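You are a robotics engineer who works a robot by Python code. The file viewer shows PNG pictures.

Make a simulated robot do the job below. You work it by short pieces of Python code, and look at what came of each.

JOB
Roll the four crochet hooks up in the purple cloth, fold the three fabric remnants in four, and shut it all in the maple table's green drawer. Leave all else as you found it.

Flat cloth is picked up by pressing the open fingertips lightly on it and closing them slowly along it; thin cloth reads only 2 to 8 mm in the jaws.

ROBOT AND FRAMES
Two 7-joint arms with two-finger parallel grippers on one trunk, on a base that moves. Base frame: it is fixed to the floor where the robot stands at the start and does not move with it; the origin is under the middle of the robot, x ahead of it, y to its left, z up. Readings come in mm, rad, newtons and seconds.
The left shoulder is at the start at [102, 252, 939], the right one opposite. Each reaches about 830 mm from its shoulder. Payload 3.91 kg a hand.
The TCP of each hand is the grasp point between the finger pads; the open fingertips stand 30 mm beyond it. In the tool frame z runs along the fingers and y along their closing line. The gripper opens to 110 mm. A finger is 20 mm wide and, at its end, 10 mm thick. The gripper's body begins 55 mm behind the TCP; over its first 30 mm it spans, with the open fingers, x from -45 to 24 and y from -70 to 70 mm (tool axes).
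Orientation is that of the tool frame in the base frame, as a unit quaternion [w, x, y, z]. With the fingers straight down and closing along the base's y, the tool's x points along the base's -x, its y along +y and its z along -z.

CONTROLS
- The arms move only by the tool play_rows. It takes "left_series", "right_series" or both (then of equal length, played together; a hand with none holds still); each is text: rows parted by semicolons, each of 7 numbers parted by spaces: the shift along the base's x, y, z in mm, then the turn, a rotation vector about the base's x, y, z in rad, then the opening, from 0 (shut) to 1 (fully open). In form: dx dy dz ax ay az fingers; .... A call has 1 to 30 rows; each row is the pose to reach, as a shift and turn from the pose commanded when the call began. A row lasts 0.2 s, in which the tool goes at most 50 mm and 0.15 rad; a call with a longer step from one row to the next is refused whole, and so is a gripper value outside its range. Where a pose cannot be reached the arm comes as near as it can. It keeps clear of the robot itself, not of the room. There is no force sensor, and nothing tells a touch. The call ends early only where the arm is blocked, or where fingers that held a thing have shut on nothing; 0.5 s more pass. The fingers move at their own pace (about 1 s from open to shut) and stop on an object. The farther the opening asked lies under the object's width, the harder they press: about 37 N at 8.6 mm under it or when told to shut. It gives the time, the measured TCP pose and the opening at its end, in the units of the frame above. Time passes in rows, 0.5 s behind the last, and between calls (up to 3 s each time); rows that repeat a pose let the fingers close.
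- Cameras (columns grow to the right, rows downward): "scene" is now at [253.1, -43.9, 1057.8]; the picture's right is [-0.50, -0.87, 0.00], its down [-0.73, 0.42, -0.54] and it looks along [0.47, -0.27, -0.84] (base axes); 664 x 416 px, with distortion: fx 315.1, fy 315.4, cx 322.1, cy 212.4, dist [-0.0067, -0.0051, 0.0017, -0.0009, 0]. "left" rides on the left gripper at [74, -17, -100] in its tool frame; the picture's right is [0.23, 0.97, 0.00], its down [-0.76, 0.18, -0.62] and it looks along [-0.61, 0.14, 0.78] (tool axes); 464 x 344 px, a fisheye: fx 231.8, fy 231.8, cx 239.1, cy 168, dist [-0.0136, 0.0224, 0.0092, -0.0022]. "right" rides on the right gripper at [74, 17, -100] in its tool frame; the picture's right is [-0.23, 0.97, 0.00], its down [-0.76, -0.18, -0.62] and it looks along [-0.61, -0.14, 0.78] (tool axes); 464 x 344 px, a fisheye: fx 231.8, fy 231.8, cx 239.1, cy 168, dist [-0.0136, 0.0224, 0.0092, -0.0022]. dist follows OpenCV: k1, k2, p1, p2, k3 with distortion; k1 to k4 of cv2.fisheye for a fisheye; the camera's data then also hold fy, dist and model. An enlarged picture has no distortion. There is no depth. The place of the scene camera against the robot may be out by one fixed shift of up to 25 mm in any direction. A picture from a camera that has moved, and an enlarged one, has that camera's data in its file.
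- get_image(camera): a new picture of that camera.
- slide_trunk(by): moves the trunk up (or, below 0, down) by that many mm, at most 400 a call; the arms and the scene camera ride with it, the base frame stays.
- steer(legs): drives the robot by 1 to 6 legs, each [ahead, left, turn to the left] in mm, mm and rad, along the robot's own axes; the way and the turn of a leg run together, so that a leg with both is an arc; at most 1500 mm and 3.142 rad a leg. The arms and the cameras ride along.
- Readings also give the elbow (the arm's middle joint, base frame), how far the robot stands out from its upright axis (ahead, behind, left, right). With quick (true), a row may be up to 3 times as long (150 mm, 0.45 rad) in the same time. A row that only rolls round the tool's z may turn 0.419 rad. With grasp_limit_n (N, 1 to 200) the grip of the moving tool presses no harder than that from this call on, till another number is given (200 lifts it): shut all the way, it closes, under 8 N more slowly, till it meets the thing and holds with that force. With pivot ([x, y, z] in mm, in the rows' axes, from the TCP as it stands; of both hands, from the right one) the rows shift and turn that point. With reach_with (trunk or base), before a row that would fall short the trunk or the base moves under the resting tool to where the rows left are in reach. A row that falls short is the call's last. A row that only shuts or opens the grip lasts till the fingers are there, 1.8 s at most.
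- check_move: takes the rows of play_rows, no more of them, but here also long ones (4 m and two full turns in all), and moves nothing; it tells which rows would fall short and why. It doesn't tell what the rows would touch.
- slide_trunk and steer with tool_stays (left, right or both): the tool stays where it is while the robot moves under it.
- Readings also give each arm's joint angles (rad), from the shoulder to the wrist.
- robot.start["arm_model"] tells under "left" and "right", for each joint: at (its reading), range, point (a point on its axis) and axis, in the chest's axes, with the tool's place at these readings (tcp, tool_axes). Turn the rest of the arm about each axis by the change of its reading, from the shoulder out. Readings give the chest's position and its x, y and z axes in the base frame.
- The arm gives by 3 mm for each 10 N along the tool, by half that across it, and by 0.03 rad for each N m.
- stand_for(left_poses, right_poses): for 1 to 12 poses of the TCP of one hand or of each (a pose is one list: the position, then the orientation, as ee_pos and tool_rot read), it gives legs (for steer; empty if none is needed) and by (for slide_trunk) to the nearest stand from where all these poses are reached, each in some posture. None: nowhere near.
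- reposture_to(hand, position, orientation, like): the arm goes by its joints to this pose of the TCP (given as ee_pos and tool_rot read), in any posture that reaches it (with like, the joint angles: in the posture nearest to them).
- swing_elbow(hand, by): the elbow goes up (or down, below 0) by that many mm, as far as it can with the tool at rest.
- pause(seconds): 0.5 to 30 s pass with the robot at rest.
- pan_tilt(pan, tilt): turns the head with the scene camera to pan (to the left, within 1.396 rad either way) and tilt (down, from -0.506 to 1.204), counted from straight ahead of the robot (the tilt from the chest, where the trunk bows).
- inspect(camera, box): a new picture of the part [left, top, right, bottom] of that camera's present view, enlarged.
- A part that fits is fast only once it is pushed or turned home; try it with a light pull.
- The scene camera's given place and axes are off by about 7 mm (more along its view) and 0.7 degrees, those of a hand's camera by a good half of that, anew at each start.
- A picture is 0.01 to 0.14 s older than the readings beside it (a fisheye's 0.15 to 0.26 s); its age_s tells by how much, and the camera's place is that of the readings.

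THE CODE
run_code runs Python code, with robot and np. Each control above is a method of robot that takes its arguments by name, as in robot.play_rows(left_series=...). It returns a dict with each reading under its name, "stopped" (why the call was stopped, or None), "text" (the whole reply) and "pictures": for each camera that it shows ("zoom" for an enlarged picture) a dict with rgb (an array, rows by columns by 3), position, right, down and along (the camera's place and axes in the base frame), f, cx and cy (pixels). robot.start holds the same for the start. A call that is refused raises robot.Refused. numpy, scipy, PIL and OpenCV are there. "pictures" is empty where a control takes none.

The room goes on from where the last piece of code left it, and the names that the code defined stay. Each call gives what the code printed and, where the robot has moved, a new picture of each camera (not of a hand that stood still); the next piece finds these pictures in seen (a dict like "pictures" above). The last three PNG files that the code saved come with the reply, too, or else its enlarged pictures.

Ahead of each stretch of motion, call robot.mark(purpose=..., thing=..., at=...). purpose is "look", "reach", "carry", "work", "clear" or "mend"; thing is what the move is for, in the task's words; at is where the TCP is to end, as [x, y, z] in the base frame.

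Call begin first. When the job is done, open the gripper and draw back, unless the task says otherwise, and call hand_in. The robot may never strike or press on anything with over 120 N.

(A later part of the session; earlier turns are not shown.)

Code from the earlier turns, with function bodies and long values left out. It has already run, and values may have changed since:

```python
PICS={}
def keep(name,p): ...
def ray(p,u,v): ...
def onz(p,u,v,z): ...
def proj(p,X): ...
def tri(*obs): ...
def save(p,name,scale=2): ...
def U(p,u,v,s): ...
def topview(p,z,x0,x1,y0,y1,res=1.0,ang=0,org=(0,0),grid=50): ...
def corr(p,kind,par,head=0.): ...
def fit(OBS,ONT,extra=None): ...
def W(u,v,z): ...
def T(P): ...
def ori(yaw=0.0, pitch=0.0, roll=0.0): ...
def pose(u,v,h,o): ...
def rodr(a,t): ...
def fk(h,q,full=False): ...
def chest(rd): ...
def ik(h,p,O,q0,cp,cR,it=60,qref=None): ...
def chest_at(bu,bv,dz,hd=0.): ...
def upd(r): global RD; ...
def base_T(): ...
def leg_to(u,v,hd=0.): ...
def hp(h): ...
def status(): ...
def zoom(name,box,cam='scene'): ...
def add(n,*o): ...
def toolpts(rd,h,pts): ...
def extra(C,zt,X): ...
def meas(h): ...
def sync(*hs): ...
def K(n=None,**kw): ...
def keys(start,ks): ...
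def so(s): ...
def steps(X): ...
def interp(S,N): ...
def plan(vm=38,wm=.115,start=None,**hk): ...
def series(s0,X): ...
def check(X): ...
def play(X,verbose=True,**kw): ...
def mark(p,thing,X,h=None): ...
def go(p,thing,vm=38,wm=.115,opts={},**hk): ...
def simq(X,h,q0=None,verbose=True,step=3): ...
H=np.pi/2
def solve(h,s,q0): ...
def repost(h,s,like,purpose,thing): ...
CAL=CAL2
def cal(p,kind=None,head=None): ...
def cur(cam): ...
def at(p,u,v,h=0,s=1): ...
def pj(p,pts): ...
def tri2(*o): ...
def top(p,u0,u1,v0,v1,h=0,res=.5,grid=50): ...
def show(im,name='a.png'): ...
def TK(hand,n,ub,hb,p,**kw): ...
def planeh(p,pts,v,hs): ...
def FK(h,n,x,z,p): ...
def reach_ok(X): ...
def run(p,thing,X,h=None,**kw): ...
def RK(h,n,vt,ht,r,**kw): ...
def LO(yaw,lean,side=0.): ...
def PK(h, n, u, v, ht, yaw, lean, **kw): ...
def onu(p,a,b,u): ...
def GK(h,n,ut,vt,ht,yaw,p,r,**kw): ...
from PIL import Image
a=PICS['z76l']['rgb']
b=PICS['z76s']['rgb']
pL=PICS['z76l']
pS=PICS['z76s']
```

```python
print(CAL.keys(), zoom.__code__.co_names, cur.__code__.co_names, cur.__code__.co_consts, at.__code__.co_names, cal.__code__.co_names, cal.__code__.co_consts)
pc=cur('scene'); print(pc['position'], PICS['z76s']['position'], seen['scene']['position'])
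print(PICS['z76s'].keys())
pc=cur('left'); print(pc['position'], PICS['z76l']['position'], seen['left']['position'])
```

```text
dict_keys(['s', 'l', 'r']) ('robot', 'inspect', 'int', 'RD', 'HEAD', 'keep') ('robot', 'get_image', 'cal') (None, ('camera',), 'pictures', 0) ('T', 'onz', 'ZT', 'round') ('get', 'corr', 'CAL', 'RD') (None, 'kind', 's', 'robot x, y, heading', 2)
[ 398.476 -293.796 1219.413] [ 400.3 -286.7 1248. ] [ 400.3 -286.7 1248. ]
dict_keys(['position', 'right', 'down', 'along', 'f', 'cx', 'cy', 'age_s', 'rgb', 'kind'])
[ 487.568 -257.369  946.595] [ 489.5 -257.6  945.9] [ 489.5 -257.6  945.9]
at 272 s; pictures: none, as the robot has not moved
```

```python
def Z(name,box,cam='scene',scale=None,fn=None):
    zoom(name,box,cam); p=cal(PICS[name])
    return p
pL=cal(PICS['z76l']); pS=cal(PICS['z76s'])
for n,xy in dict(Cup=(557,530),Clow=(598,523),F1top=(522,128),F1top2=(345,120),rip=(530,375),F1bot=(635,750),B=(291,868),A=(353,857)).items():
    print(n,[np.round(at(pL,xy[0]/2,xy[1]/2,h),0) for h in (0,10,20)])
for n,xy in dict(A=(733,197),B=(818,278),Aedge=(530,103),Along=(570,645),Bfold=(672,692)).items():
    print(n,[np.round(at(pS,xy[0]/2,xy[1]/2,h),0) for h in (0,5,10)])
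print(tri2((pL,291/2,868/2),(pS,818/2,278/2)), tri2((pL,353/2,857/2),(pS,733/2,197/2)))
```

```text
Cup [array([665., -72.,  -0.]), array([659., -71.,  10.]), array([654., -70.,  20.])]
Clow [array([674., -64.,  -0.]), array([668., -64.,  10.]), array([663., -62.,  20.])]
F1top [array([591.,  -8.,  -0.]), array([589.,  -9.,  10.]), array([588., -11.,  20.])]
F1top2 [array([556., -27.,  -0.]), array([556., -28.,  10.]), array([555., -29.,  20.])]
rip [array([628., -45.,  -0.]), array([624., -45.,  10.]), array([621., -44.,  20.])]
F1bot [array([ 750., -120.,   -0.]), array([ 741., -116.,   10.]), array([ 732., -113.,   20.])]
B [array([ 672., -242.,   -0.]), array([ 667., -233.,   10.]), array([ 661., -224.,   20.])]
A [array([ 691., -222.,   -0.]), array([ 685., -214.,   10.]), array([ 679., -206.,   20.])]
A [array([ 692., -225.,   -0.]), array([ 690., -224.,    5.]), array([ 687., -223.,   10.])]
B [array([ 671., -243.,   -0.]), array([ 669., -242.,    5.]), array([ 667., -240.,   10.])]
Aedge [array([ 717., -178.,   -0.]), array([ 714., -178.,    5.]), array([ 712., -177.,   10.])]
Along [array([ 590., -177.,   -0.]), array([ 589., -176.,    5.]), array([ 588., -176.,   10.])]
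Bfold [array([ 581., -198.,   -0.]), array([ 580., -197.,    5.]), array([ 579., -196.,   10.])]
(array([ 672.5, -243.2,   -1.9]), array([0.5, 0.5])) (array([ 694.3, -226.6,   -5.6]), array([0.4, 0.4]))
at 272 s; pictures: none, as the robot has not moved
```

```python
X=plan(left=[K(10,u=580,v=-15,h=100,yaw=-0.7,g=40)],
       right=[K(7,u=692,v=-225,h=105,yaw=2.45,g=28),K(3,u=694.5,v=-196,h=56,yaw=2.70,g=26)])
run('mend','pink remnant: even its shifted corner',X,'right')
status()
pr=Z('z77r',[150,50,330,230],'right')
im=pr['rgb'].copy()
Image.fromarray(im).resize((928,928),Image.BICUBIC).save('zr.png')
```

```text
left n 13 cmd [580. -15. 100.] err [-0.3 -0.1  0.3] [-0.    -0.001 -0.002] w 38.4 q [ 2.06  0.48 -1.93  2.32  1.31 -1.31  1.18]
right n 13 cmd [ 694.5 -196.    56. ] err [-0.3  0.4 -0.1] [ 0.    -0.002 -0.002] w 26.4 q [ 1.74  0.51 -1.63  1.91  1.22 -1.46 -1.28]
t 275.1 stopped None base [ 266.138 -103.063   -0.004] chest [250.1, -221.0, 1122.3] out [510.0, 300.0, 450.0, 450.0]
left [579.7 -15.1 100.3] yaw,pitch,roll [-0.7   -0.003 -0.006] w 38.4 q [2.058, 0.476, -1.93, 2.323, 1.306, -1.311, 1.185] elb [ 644.  275. 1097.]
right [ 694.2 -195.6   55.9] yaw,pitch,roll [ 2.7    0.002 -0.   ] w 26.4 q [1.742, 0.51, -1.63, 1.911, 1.22, -1.463, -1.276] elb [ 621. -493. 1011.]
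at 275 s; pictures: scene, right, left, zr.png
```

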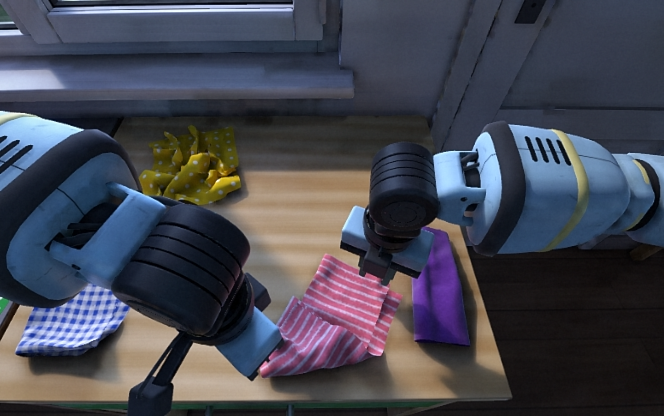

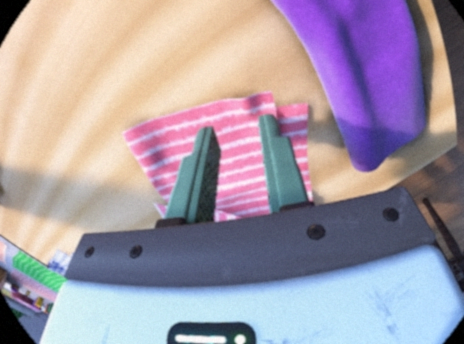

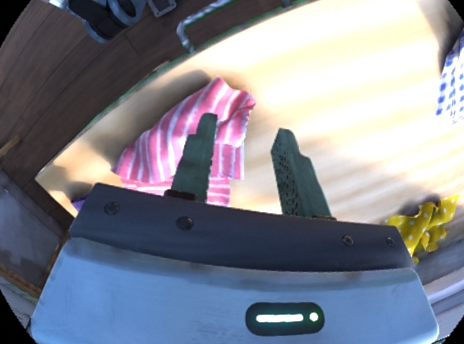

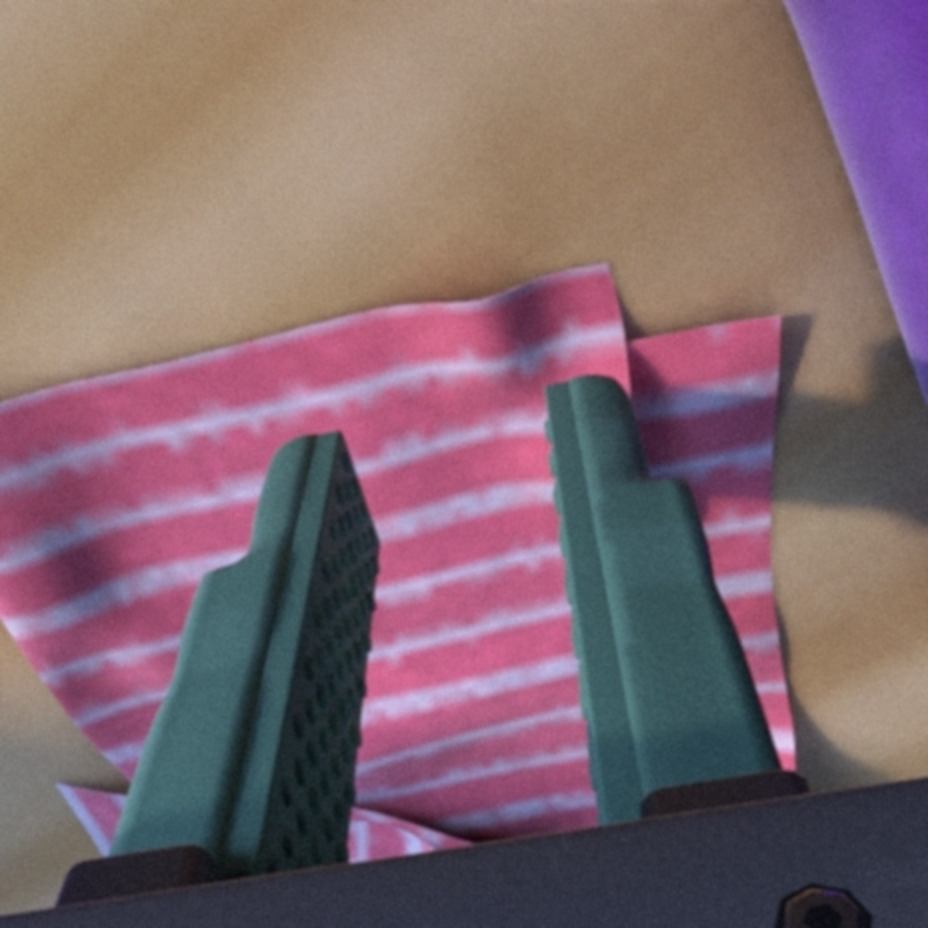

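```python
pts=dict(A=(607,264),B=(780,317),X=(628,341),E=(300,328),E2=(0,401))
for n,xy in pts.items():
    print(n,[np.round(at(pr,xy[0]/2,xy[1]/2,h),1) for h in (-1,3,6)])
print(tri2((pr,607/2,264/2),(pS,733/2,197/2)), tri2((pr,780/2,317/2),(pS,818/2,278/2)), tri2((pr,607/2,264/2),(pL,353/2,857/2)))
show(top(pr,640,760,-260,-120,3,0.15,10))
```

```text
A [array([ 694.1, -225.1,   -1. ]), array([ 695.5, -225.5,    3. ]), array([ 696.6, -225.8,    6. ])]
B [array([ 670.8, -241.1,   -1. ]), array([ 672.9, -241.1,    3. ]), array([ 674.4, -241.1,    6. ])]
X [array([ 682.1, -221. ,   -1. ]), array([ 683.9, -221.5,    3. ]), array([ 685.2, -221.9,    6. ])]
E [array([ 715.4, -183.1,   -1. ]), array([ 716.3, -184.6,    3. ]), array([ 717. , -185.8,    6. ])]
E2 [array([ 736.9, -137.2,   -1. ]), array([ 737.2, -139.9,    3. ]), array([ 737.4, -142. ,    6. ])]
(array([ 693.1, -225.5,   -3. ]), array([0.6, 0.6])) (array([ 671.3, -241.9,    0.4]), array([0.8, 0.8])) (array([ 693.3, -224.8,   -3.4]), array([0.1, 0.1]))
at 275 s; pictures: a.png
```

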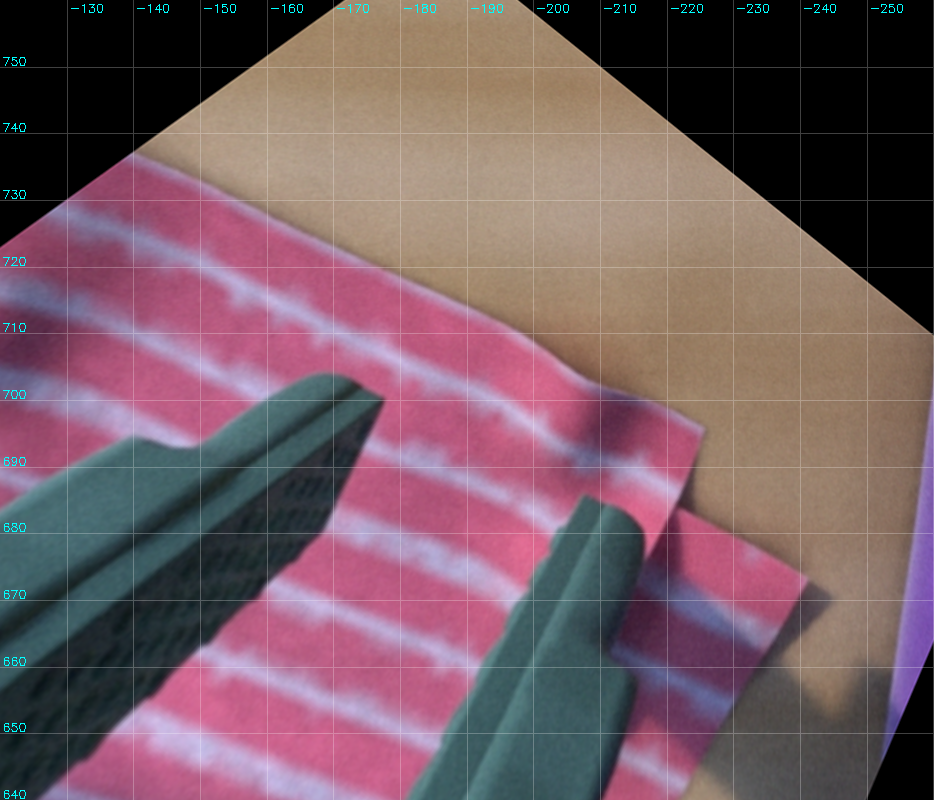

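```python
X=plan(right=[K(2,u=705.2,v=-201,h=35,g=27),K(2,h=26.5),K(1),K(4,g=8),K(1,g=0),K(3,u=697,v=-209,h=40)])
run('mend','pink remnant: even its shifted corner',X,'right',grasp_limit_n=8)
status()
pr=Z('z78r',[150,50,330,230],'right')
Image.fromarray(pr['rgb']).resize((928,928),Image.BICUBIC).save('zr.png')
ps=Z('z78s',[300,230,420,370],'scene')
Image.fromarray(ps['rgb']).resize((1328,830),Image.BICUBIC).save('zs.png')
```

```text
right n 13 cmd [ 697. -209.   40.] err [-0.3  0.1  0.2] [ 0.003  0.002 -0.   ] w 1.6 q [ 1.71  0.54 -1.64  1.9   1.19 -1.44 -1.31]
t 283.8 stopped None base [ 266.047 -103.103   -0.004] chest [250.0, -221.0, 1122.3] out [510.0, 300.0, 450.0, 460.0]
left [579.6 -15.3 100.4] yaw,pitch,roll [-0.7   -0.003 -0.006] w 38.4 q [2.059, 0.476, -1.93, 2.323, 1.306, -1.311, 1.185] elb [ 644.  275. 1097.]
right [ 696.7 -208.9   40.2] yaw,pitch,roll [2.703 0.006 0.002] w 1.6 q [1.714, 0.543, -1.641, 1.901, 1.187, -1.435, -1.309] elb [ 615. -502. 1005.]
at 284 s; pictures: scene, right, zr.png, zs.png
```

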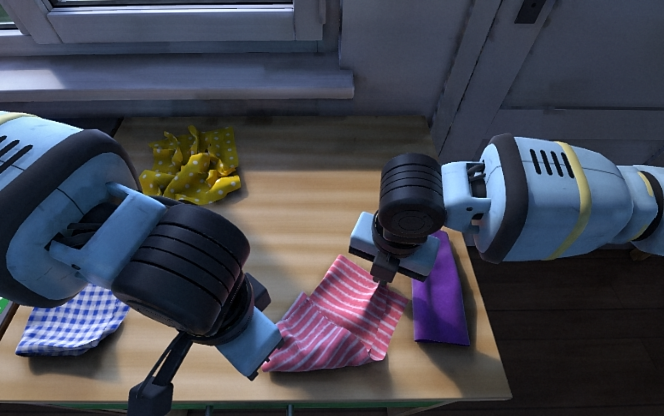

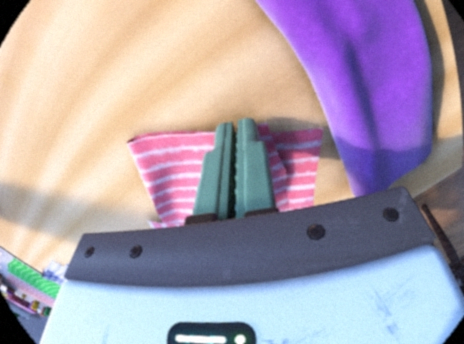

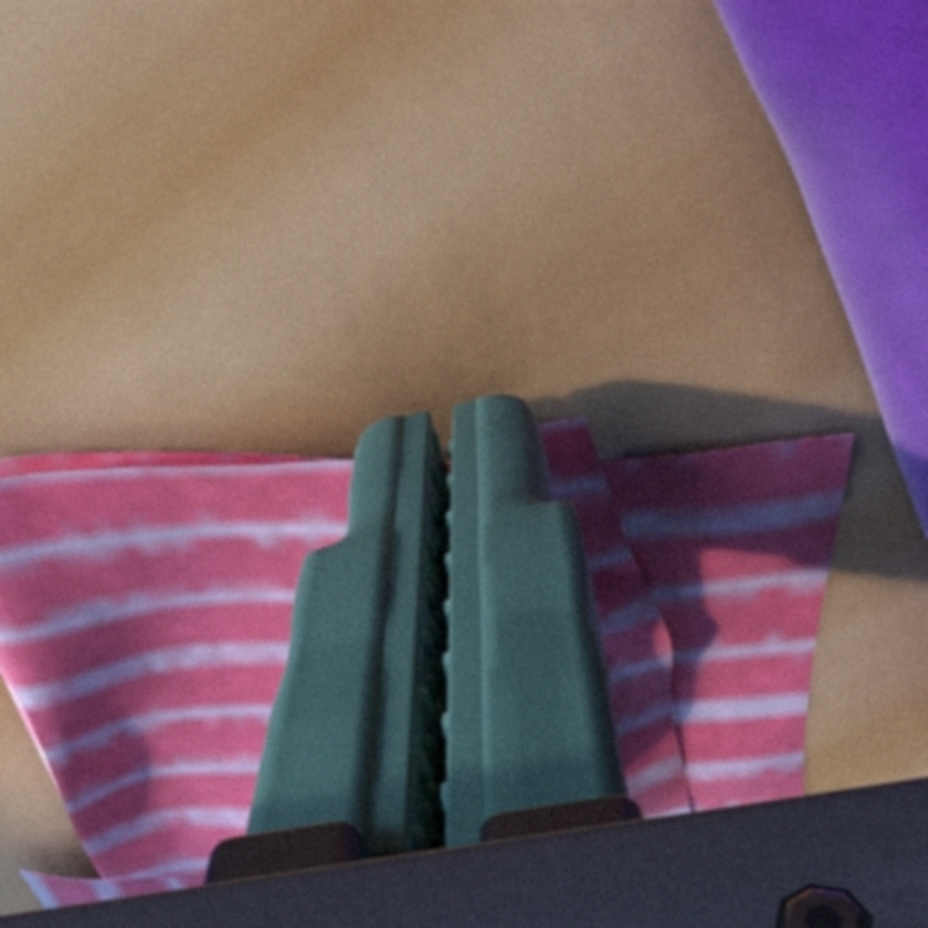

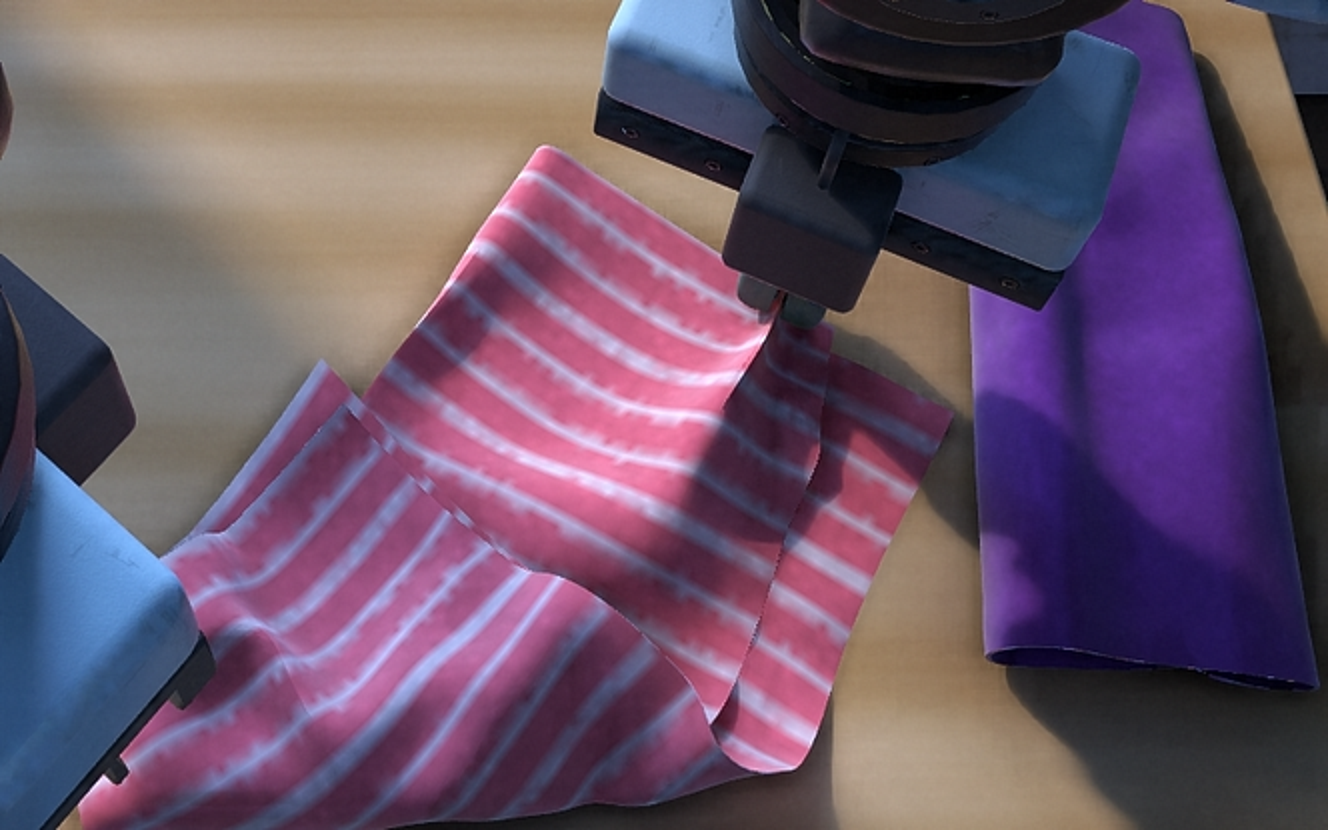

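```python
for n,xy in dict(A=(587,419),B=(853,433)).items():
    print(n,[np.round(at(pr,xy[0]/2,xy[1]/2,h),1) for h in (0,5,10)])
for n,xy in dict(F1=(543,147),A=(832,328),B=(953,410),Clow=(323,360),Cup=(343,404),Bfold=(805,762)).items():
    print(n,[np.round(at(ps,xy[0]/2,xy[1]/2,h),1) for h in (0,5,10)])
```

```text
A [array([ 685.9, -225.6,   -0. ]), array([ 688.3, -226.6,    5. ]), array([ 690.8, -227.7,   10. ])]
B [array([ 659.9, -254.5,   -0. ]), array([ 663.2, -254.5,    5. ]), array([ 666.6, -254.5,   10. ])]
F1 [array([ 745.7, -143.1,   -0. ]), array([ 743. , -142.7,    5. ]), array([ 740.4, -142.4,   10. ])]
A [array([ 688.3, -221.9,   -0. ]), array([ 686.2, -220.7,    5. ]), array([ 684.1, -219.6,   10. ])]
B [array([ 664.5, -251.8,   -0. ]), array([ 662.7, -250.4,    5. ]), array([ 660.8, -249. ,   10. ])]
Clow [array([679.8, -79.5,  -0. ]), array([677.8, -79.8,   5. ]), array([675.8, -80.1,  10. ])]
Cup [array([667.2, -85.4,  -0. ]), array([665.3, -85.6,   5. ]), array([663.5, -85.9,  10. ])]
Bfold [array([ 576.1, -200.9,   -0. ]), array([ 575.2, -200. ,    5. ]), array([ 574.2, -199.1,   10. ])]
at 284 s; pictures: none, as the robot has not moved
```

```python
print(PK('left',3,588,-33,10,-0.7,0.25)); print(PK('right',3,641,-92,0,2.45,0.2)); print(GK('left',3,588,-33,10,0,0.3,0)); print(LO if not callable(LO) else 'fn')
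X=plan(right=[K(1,h=34),K(1,g=12),K(3,u=679,v=-235,h=33),K(2,u=672,v=-238,h=60,g=30),K(5,u=646,v=-105,h=66,yaw=2.45,g=42)],
       left=[K(4),PK('left',8,578,-15,62,-0.7,0.3)])
print(reach_ok(X))
```

```text
(3, {'u': np.float64(588.9928363030024), 'v': np.float64(-33.836254481720815), 'h': np.float64(36.99400828461006), 'yaw': np.float64(-0.7156000789248056), 'pitch': np.float64(0.19037281254258587), 'roll': np.float64(-0.16303572456113552)})
(3, {'u': np.float64(638.796738650266), 'v': np.float64(-90.17566177553309), 'h': np.float64(29.590021312392807), 'yaw': np.float64(2.4400913228123517), 'pitch': np.float64(-0.1536248885595839), 'roll': np.float64(0.12856818872469122)})
(3, {'u': np.float64(579.1343938001598), 'v': np.float64(-33.0), 'h': np.float64(34.36009467376819), 'yaw': 0, 'pitch': 0.3, 'roll': 0})
fn
True
at 284 s; pictures: scene
```

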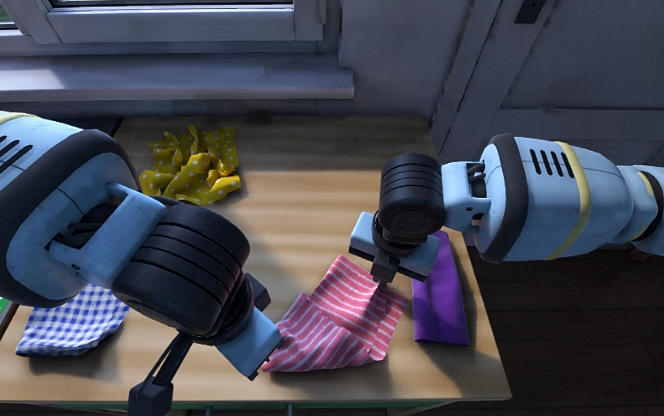

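```python
X=plan(right=[K(1,h=34),K(1,g=12),K(3,u=679,v=-235,h=33),K(2,u=672,v=-238,h=60,g=30),K(5,u=648,v=-108,h=66,yaw=2.45,g=42)],
       left=[K(4),PK('left',8,578,-15,55,-0.7,0.3)])
run('reach','pink remnant: top end corners',X,'right')
status()
pr=Z('z79r',[110,20,370,230],'right'); pl=Z('z79l',[120,30,340,230],'left')
Image.fromarray(pr['rgb']).resize((928,928),Image.BICUBIC).save('zr.png')
Image.fromarray(pl['rgb']).resize((928,928),Image.BICUBIC).save('zl.png')
```

```text
right n 22 cmd [ 648. -108.   66.] err [-0.3  0.1  0.4] [ 0.001  0.    -0.001] w 42.8 q [ 1.7   0.27 -1.61  1.9   1.19 -1.56 -0.81]
left n 22 cmd [577.8 -14.8  82. ] err [ 0.2 -0.5  0.4] [-0.003 -0.004  0.004] w 38.4 q [ 1.96  0.57 -2.    2.47  0.82 -1.27  1.35]
t 288.8 stopped None base [ 266.086 -103.194   -0.004] chest [249.9, -221.2, 1122.8] out [450.0, 300.0, 480.0, 360.0]
left [578.  -15.3  82.4] yaw,pitch,roll [-0.726  0.224 -0.193] w 38.4 q [1.958, 0.567, -2.005, 2.466, 0.819, -1.272, 1.347] elb [ 627.  304. 1067.]
right [ 647.7 -107.9   66.4] yaw,pitch,roll [2.451 0.004 0.001] w 42.8 q [1.705, 0.271, -1.613, 1.902, 1.189, -1.557, -0.812] elb [ 641. -416.  994.]
at 289 s; pictures: scene, right, left, zr.png, zl.png
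```

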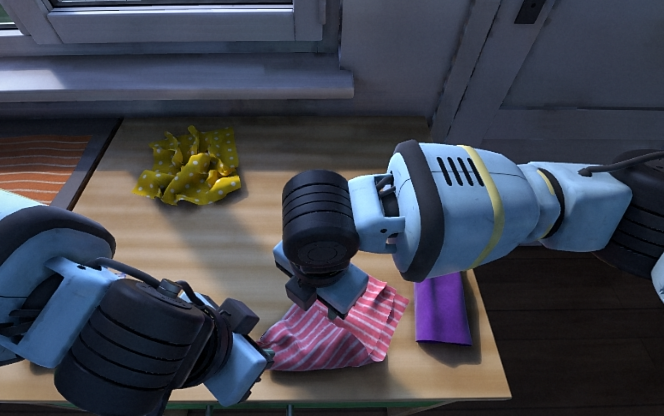

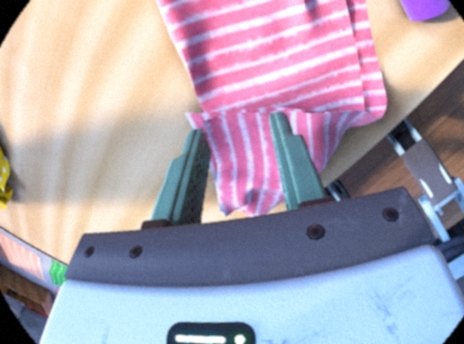

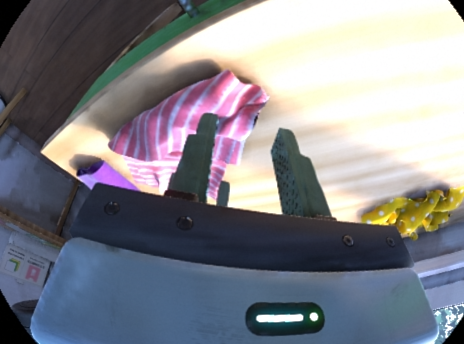

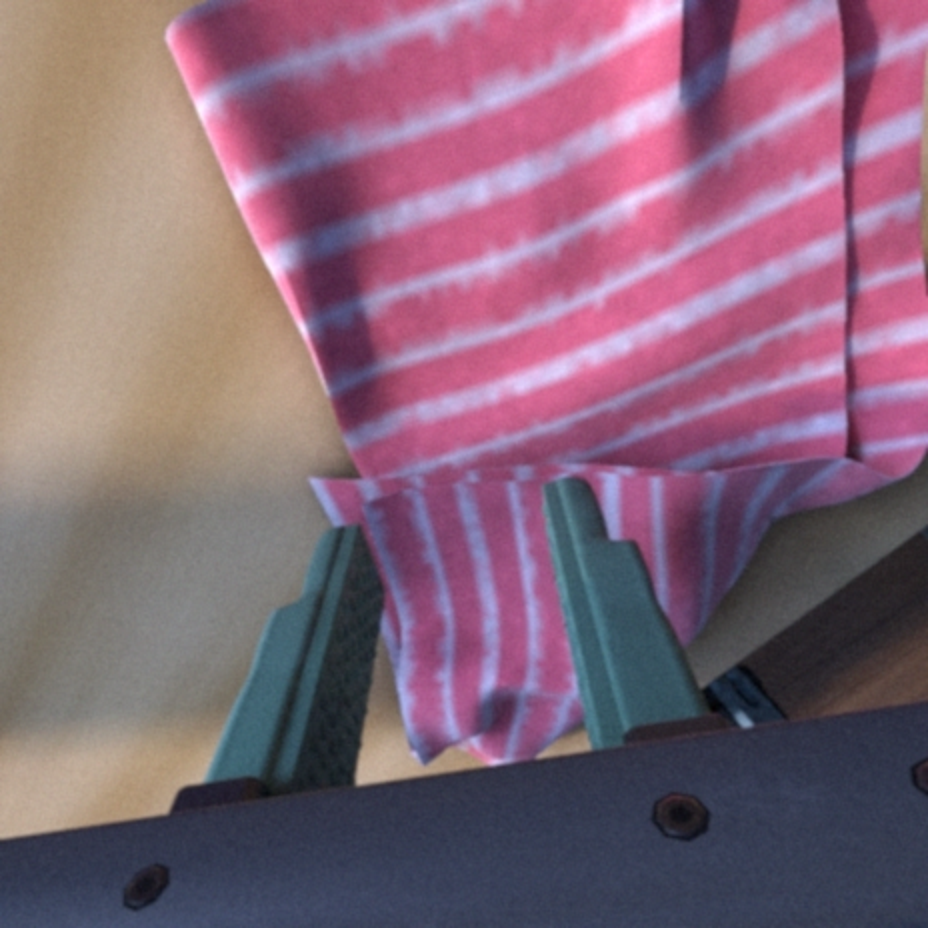

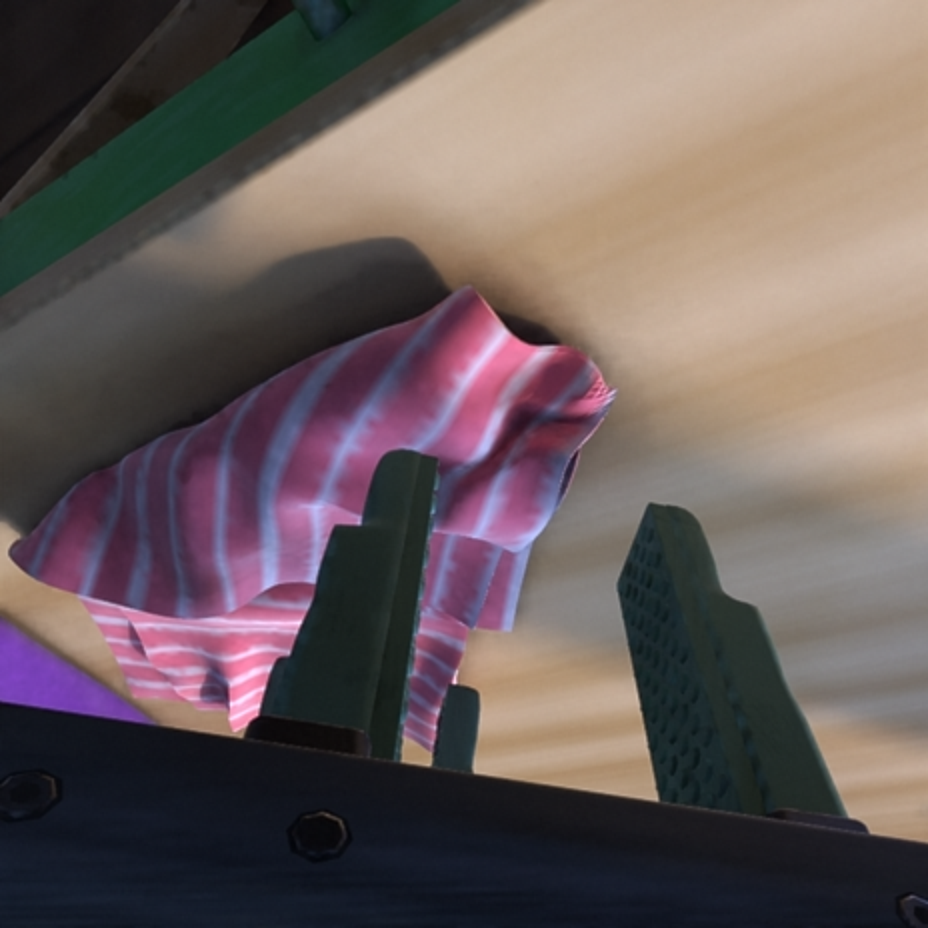

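```python
ps=Z('z79s',[330,265,425,375],'scene')
Image.fromarray(ps['rgb']).resize((1328,830),Image.BICUBIC).save('zs.png')
print('Clow',tri2((pr,309/2,477/2),(pl,513/2,630/2)))
print('Cup',tri2((pr,364/2,503/2),(pl,476/2,626/2)))
print('rip',tri2((pr,425/2,763/2),(pl,520/2,551/2)))
p76=cal(PICS['z76l'])
for h in (0,10,20,30): print(h,'F1top',at(pl,616/2,390/2,h),'F1b',at(pl,470/2,287/2,h),'ridge',at(pl,500/2,430/2,h))
show(top(pl,520,700,-160,20,12,0.25,20),'a.png')
```

```text
Clow (array([680.3, -79.6,  -2.6]), array([2.2, 2.2]))
Cup (array([665.1, -85.4,   4.3]), array([2.4, 2.4]))
rip (array([608.7, -36.9,  34.7]), array([1.8, 1.8]))
0 F1top [602.4  -8.5  -0. ] F1b [564.8 -26.9  -0. ] ridge [601.3 -39.4  -0. ]
10 F1top [595.3  -5.8  10. ] F1b [560.1 -23.   10. ] ridge [594.3 -34.7  10. ]
20 F1top [588.2  -3.1  20. ] F1b [555.4 -19.1  20. ] ridge [587.3 -30.1  20. ]
30 F1top [581.1  -0.4  30. ] F1b [550.7 -15.2  30. ] ridge [580.2 -25.4  30. ]
at 289 s; pictures: zs.png, a.png
```

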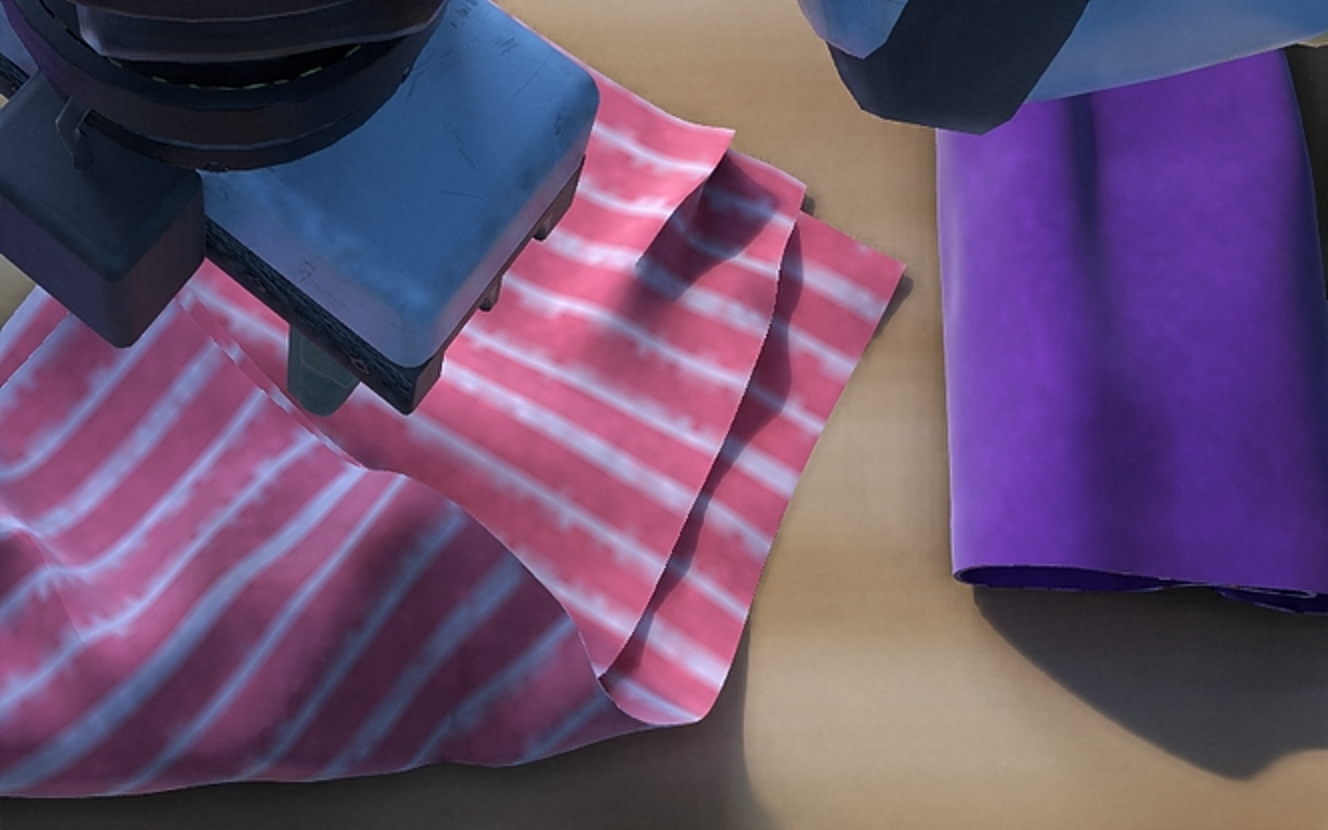

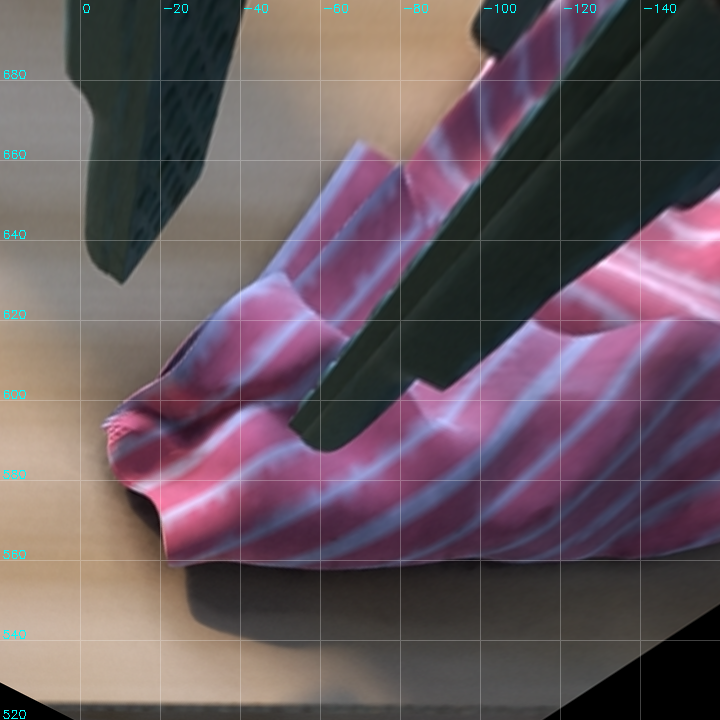

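```python
print('F1top',tri2((p76,522/2,128/2),(pl,616/2,390/2)))
print('F1top b',tri2((p76,490/2,120/2),(pl,570/2,347/2)))
print('apex',tri2((p76,345/2,120/2),(pl,470/2,287/2)))
print('rip',tri2((p76,530/2,375/2),(pl,520/2,551/2)))
print('ridge',tri2((p76,470/2,215/2),(pl,520/2,420/2)))
for h in (0,4,8): print(h,'F1bot',at(pr,167/2,35/2,h),'tube2',at(pr,355/2,465/2,h),'B',at(ps,905/2,265/2,h),'A',at(ps,805/2,187/2,h))
```

```text
F1top (array([590.9,  -7.2,  12.8]), array([3.1, 3.1]))
F1top b (array([582.9, -11.4,   7. ]), array([0.1, 0.1]))
apex (array([557.9, -25.5,   9.3]), array([3.4, 3.4]))
rip (array([620.9, -43.6,  22.7]), array([1.3, 1.3]))
ridge (array([588.8, -26.8,  16.2]), array([0.7, 0.7]))
0 F1bot [ 742.4 -145.2   -0. ] tube2 [670.7 -93.3  -0. ] B [ 662.8 -253.1   -0. ] A [ 680.5 -234.2   -0. ]
4 F1bot [ 741.  -145.7    4. ] tube2 [671.2 -95.1   4. ] B [ 661.4 -252.     4. ] A [ 678.9 -233.2    4. ]
8 F1bot [ 739.7 -146.2    8. ] tube2 [671.7 -96.9   8. ] B [ 659.9 -250.8    8. ] A [ 677.3 -232.2    8. ]
at 289 s; pictures: none, as the robot has not moved
```

```python
X=plan(right=[K(4,u=722,v=-141,h=56,yaw=2.52,g=27),K(2,u=727,v=-142.8,h=34),K(2,h=25.5),K(1),K(4,g=8),K(1,g=0),K(2,h=42)],
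       left=[K(5,u=587,v=-20,h=56,yaw=-1.25,pitch=0,roll=0,g=30),K(3,h=28.5),K(1),K(4,g=8),K(1,g=0),K(2,h=42)])
run('reach','pink remnant: both ends of its first fold',X,'right',grasp_limit_n=10)
status()
```

```text
right n 25 cmd [ 727.  -142.8   42. ] err [-0.3  0.   0.3] [0.003 0.003 0.003] w 1.8 q [ 1.7   0.33 -1.6   1.68  1.21 -1.46 -1.16]
left n 25 cmd [587. -20.  42.] err [-0.1  0.  -0. ] [0.001 0.003 0.001] w 2.2 q [ 2.03  0.39 -2.1   2.21  1.19 -1.16  0.66]
t 297.1 stopped None base [ 266.047 -103.103   -0.004] chest [249.9, -220.7, 1123.6] out [530.0, 300.0, 430.0, 390.0]
left [586.9 -20.   42. ] yaw,pitch,roll [-1.249  0.003  0.001] w 2.2 q [2.033, 0.393, -2.103, 2.21, 1.192, -1.164, 0.658] elb [ 652.  251. 1086.]
right [ 726.7 -142.8   42.3] yaw,pitch,roll [2.523 0.007 0.005] w 1.8 q [1.705, 0.332, -1.597, 1.676, 1.206, -1.461, -1.155] elb [ 636. -436.  997.]
at 297 s; pictures: scene, right, left
```

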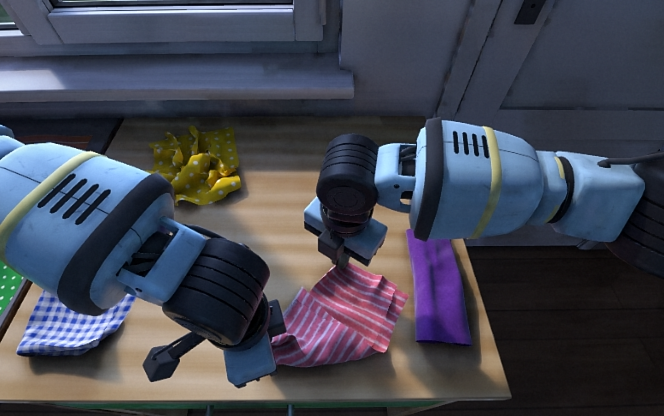

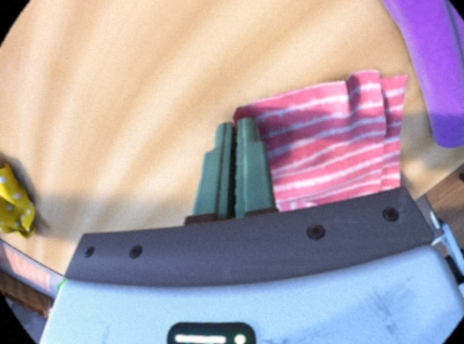

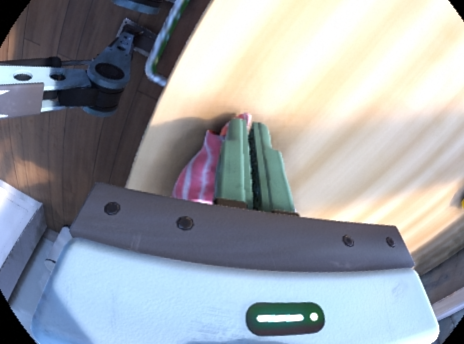

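```python
X=plan(right=[K(5,u=750,v=-172,h=150,yaw=2.15),K(6,u=800,v=-200,h=190,yaw=H)],
       left=[K(5,u=650,v=5,h=150,yaw=-0.75),K(6,u=800,v=20,h=190,yaw=-0.1)])
run('mend','pink remnant: hang it from its first fold',X,'right')
status()
ps=Z('z80s',[200,100,460,330],'scene')
Image.fromarray(ps['rgb']).resize((1328,830),Image.BICUBIC).save('zs.png')
```

```text
right n 11 cmd [ 800. -200.  190.] err [-0.2  0.7  0.7] [-0.001  0.004 -0.001] w 1.8 q [ 1.9   0.42 -1.37  1.6   1.41 -1.7  -0.42]
left n 11 cmd [800.  20. 190.] err [-0.6  0.   0.1] [-0.006  0.004 -0.001] w 2.2 q [ 2.27  0.48 -1.88  1.64  1.73 -1.35  1.01]
t 299.9 stopped None base [ 266.047 -103.103   -0.004] chest [249.6, -220.5, 1123.6] out [590.0, 300.0, 460.0, 430.0]
left [799.4  20.  190.1] yaw,pitch,roll [-0.106  0.004 -0.001] w 2.2 q [2.269, 0.482, -1.878, 1.637, 1.73, -1.346, 1.009] elb [ 640.  277. 1165.]
right [ 799.8 -199.3  190.7] yaw,pitch,roll [1.57  0.008 0.002] w 1.8 q [1.902, 0.421, -1.372, 1.595, 1.414, -1.698, -0.424] elb [ 646. -466. 1066.]
at 301 s; pictures: scene, right, left, zs.png
```

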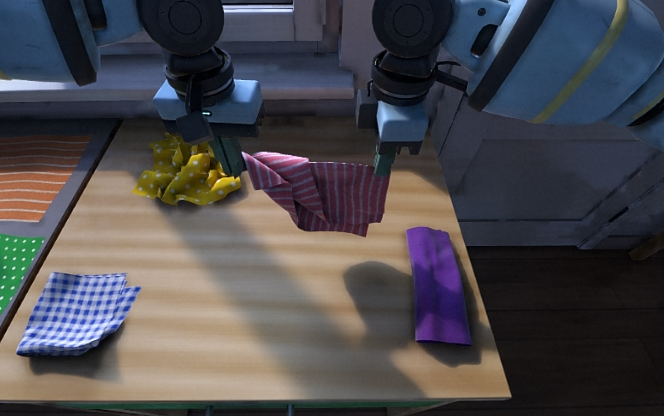

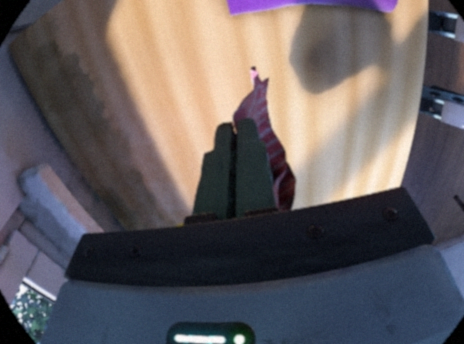

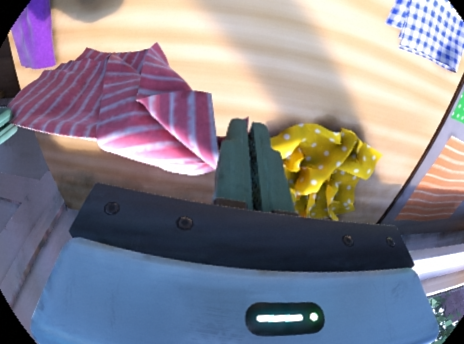

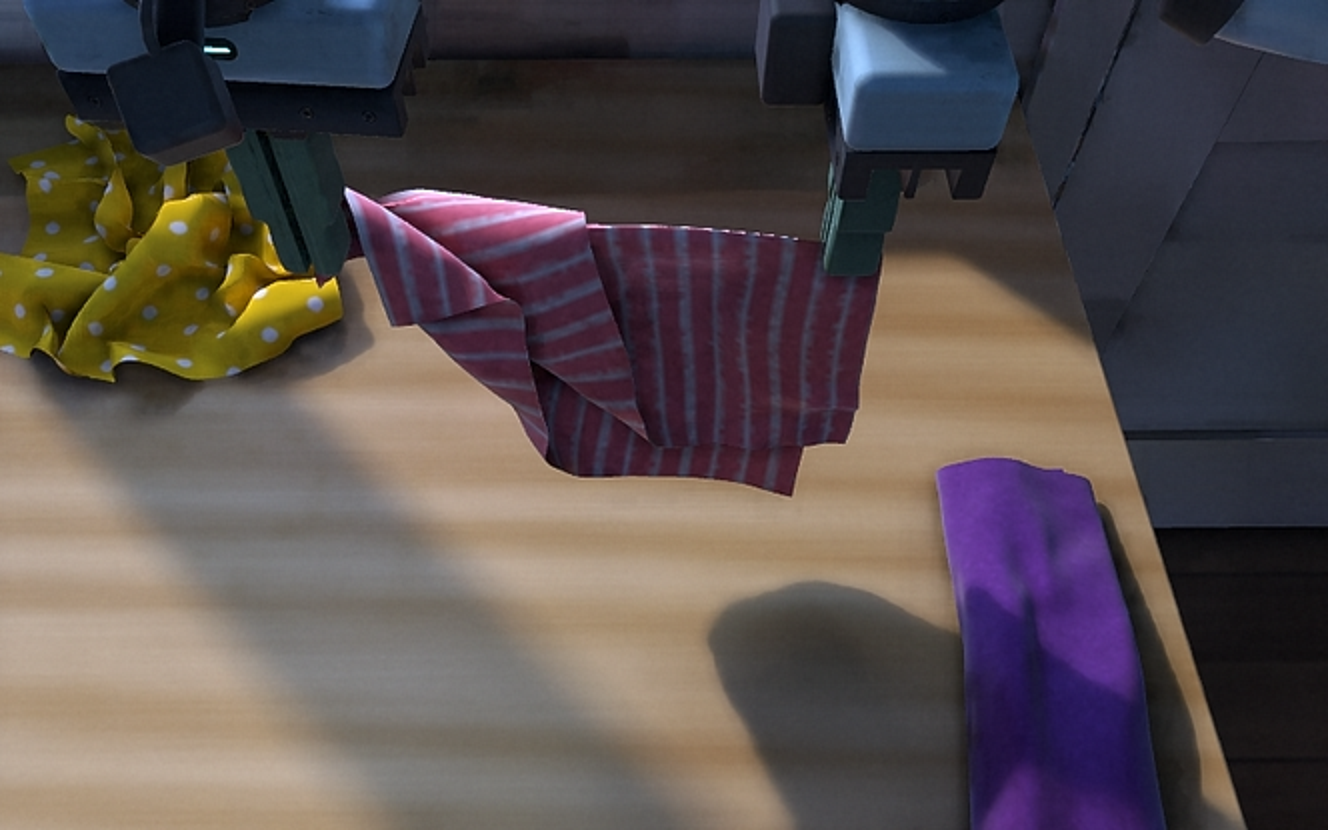

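```python
pl=Z('z80l',[70,20,280,200],'left')
Image.fromarray(pl['rgb']).resize((928,928),Image.BICUBIC).save('zl.png')
ps2=Z('z80s2',[225,135,345,245],'scene')
Image.fromarray(ps2['rgb']).resize((1328,830),Image.BICUBIC).save('zs.png')
```

```text
at 301 s; pictures: zl.png, zs.png
```

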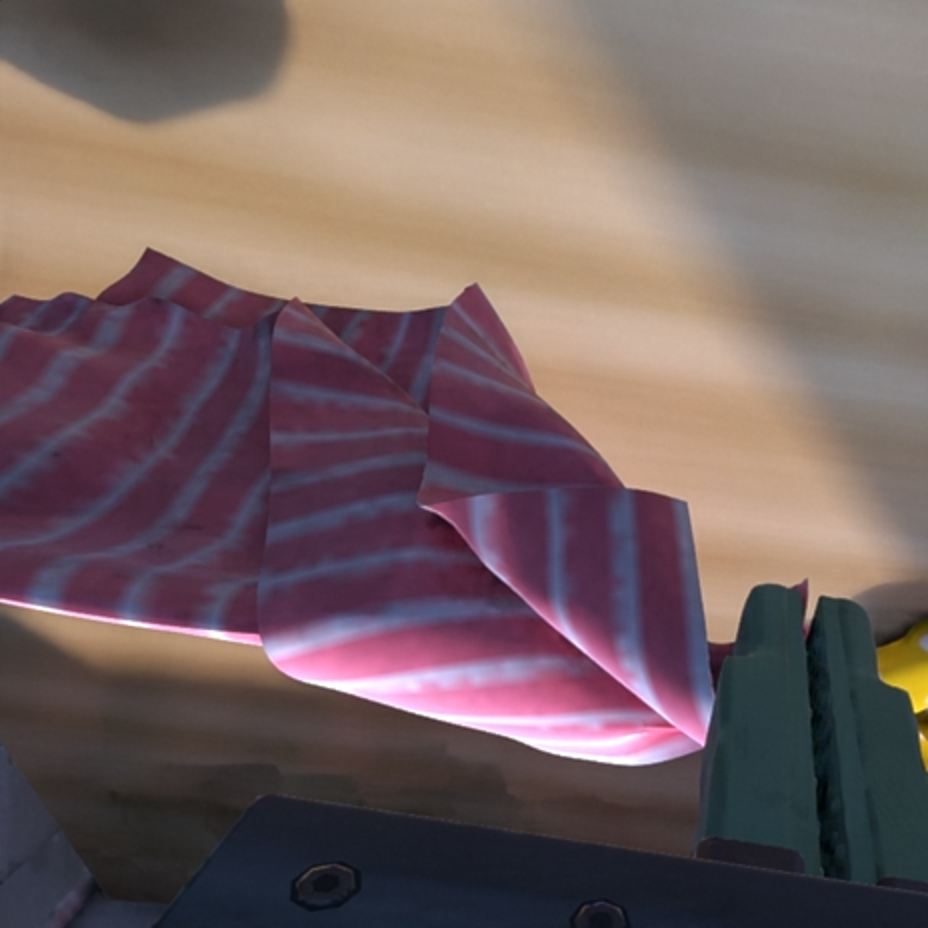

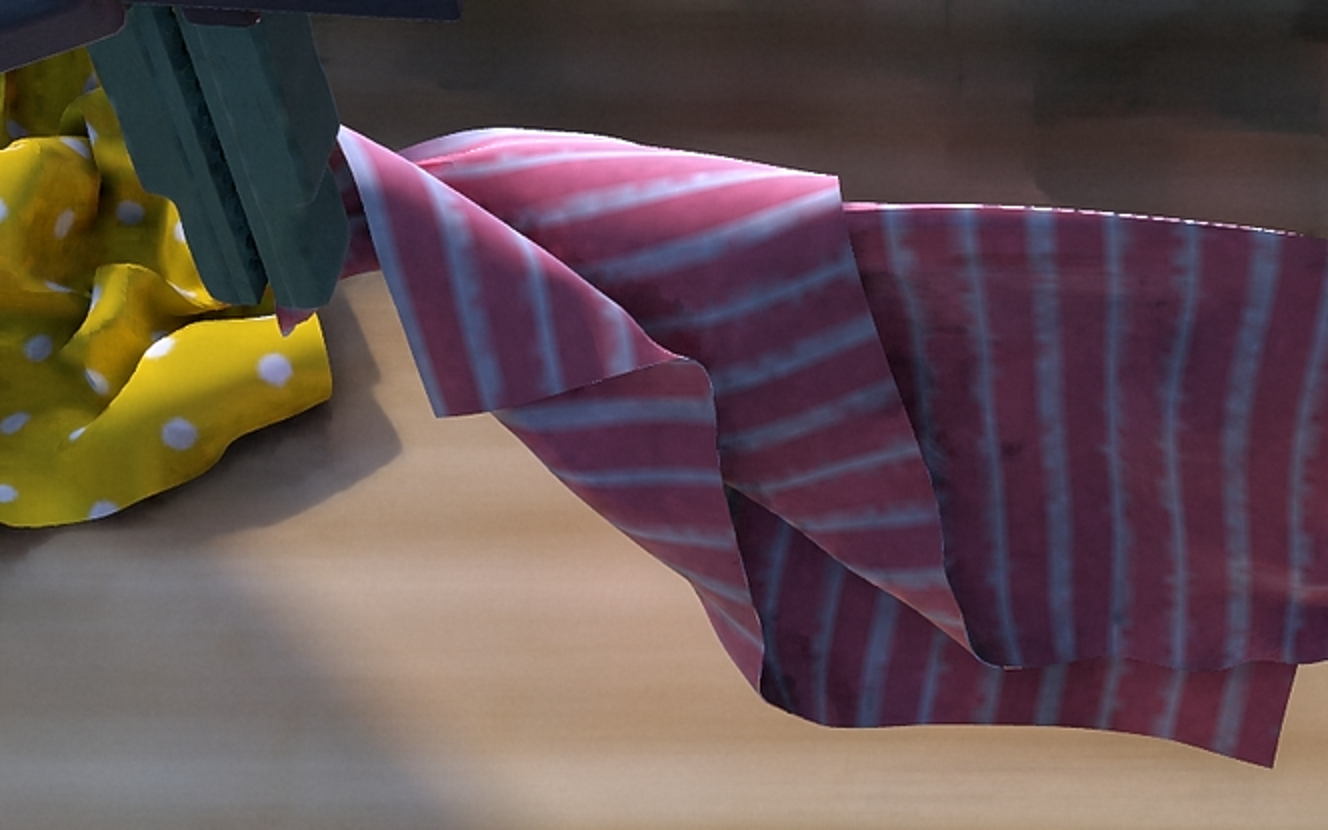

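```python
X=plan(left=[K(14,u=790,v=5,h=195,yaw=-1.6),K(14,u=790,v=12,h=195,yaw=-3.1)],right=[K(14,u=790,h=195),K(14)])
run('mend','pink remnant: untwist it',X,'left')
status()
ps=Z('z81s',[200,100,460,330],'scene')
Image.fromarray(ps['rgb']).resize((1328,830),Image.BICUBIC).save('zs.png')
```

```text
left n 28 cmd [790.  12. 195.] err [ 0.1  0.4 -0.5] [ 0.003 -0.    -0.   ] w 2.2 q [ 2.19  0.49 -1.75  1.67  1.66 -1.44 -1.94]
right n 28 cmd [ 790. -200.  195.] err [-0.7  0.3  0.2] [-0.001  0.002 -0.001] w 1.8 q [ 1.92  0.44 -1.38  1.64  1.43 -1.7  -0.39]
t 307.0 stopped None base [ 266.138 -103.063   -0.004] chest [250.0, -220.7, 1123.3] out [620.0, 300.0, 460.0, 430.0]
left [790.1  12.4 194.5] yaw,pitch,roll [-3.097 -0.    -0.   ] w 2.2 q [2.192, 0.494, -1.752, 1.667, 1.665, -1.438, -1.937] elb [ 640.  280. 1145.]
right [ 789.3 -199.7  195.2] yaw,pitch,roll [1.57  0.006 0.001] w 1.8 q [1.916, 0.438, -1.379, 1.644, 1.433, -1.7, -0.391] elb [ 645. -471. 1070.]
at 307 s; pictures: scene, right, left, zs.png
```

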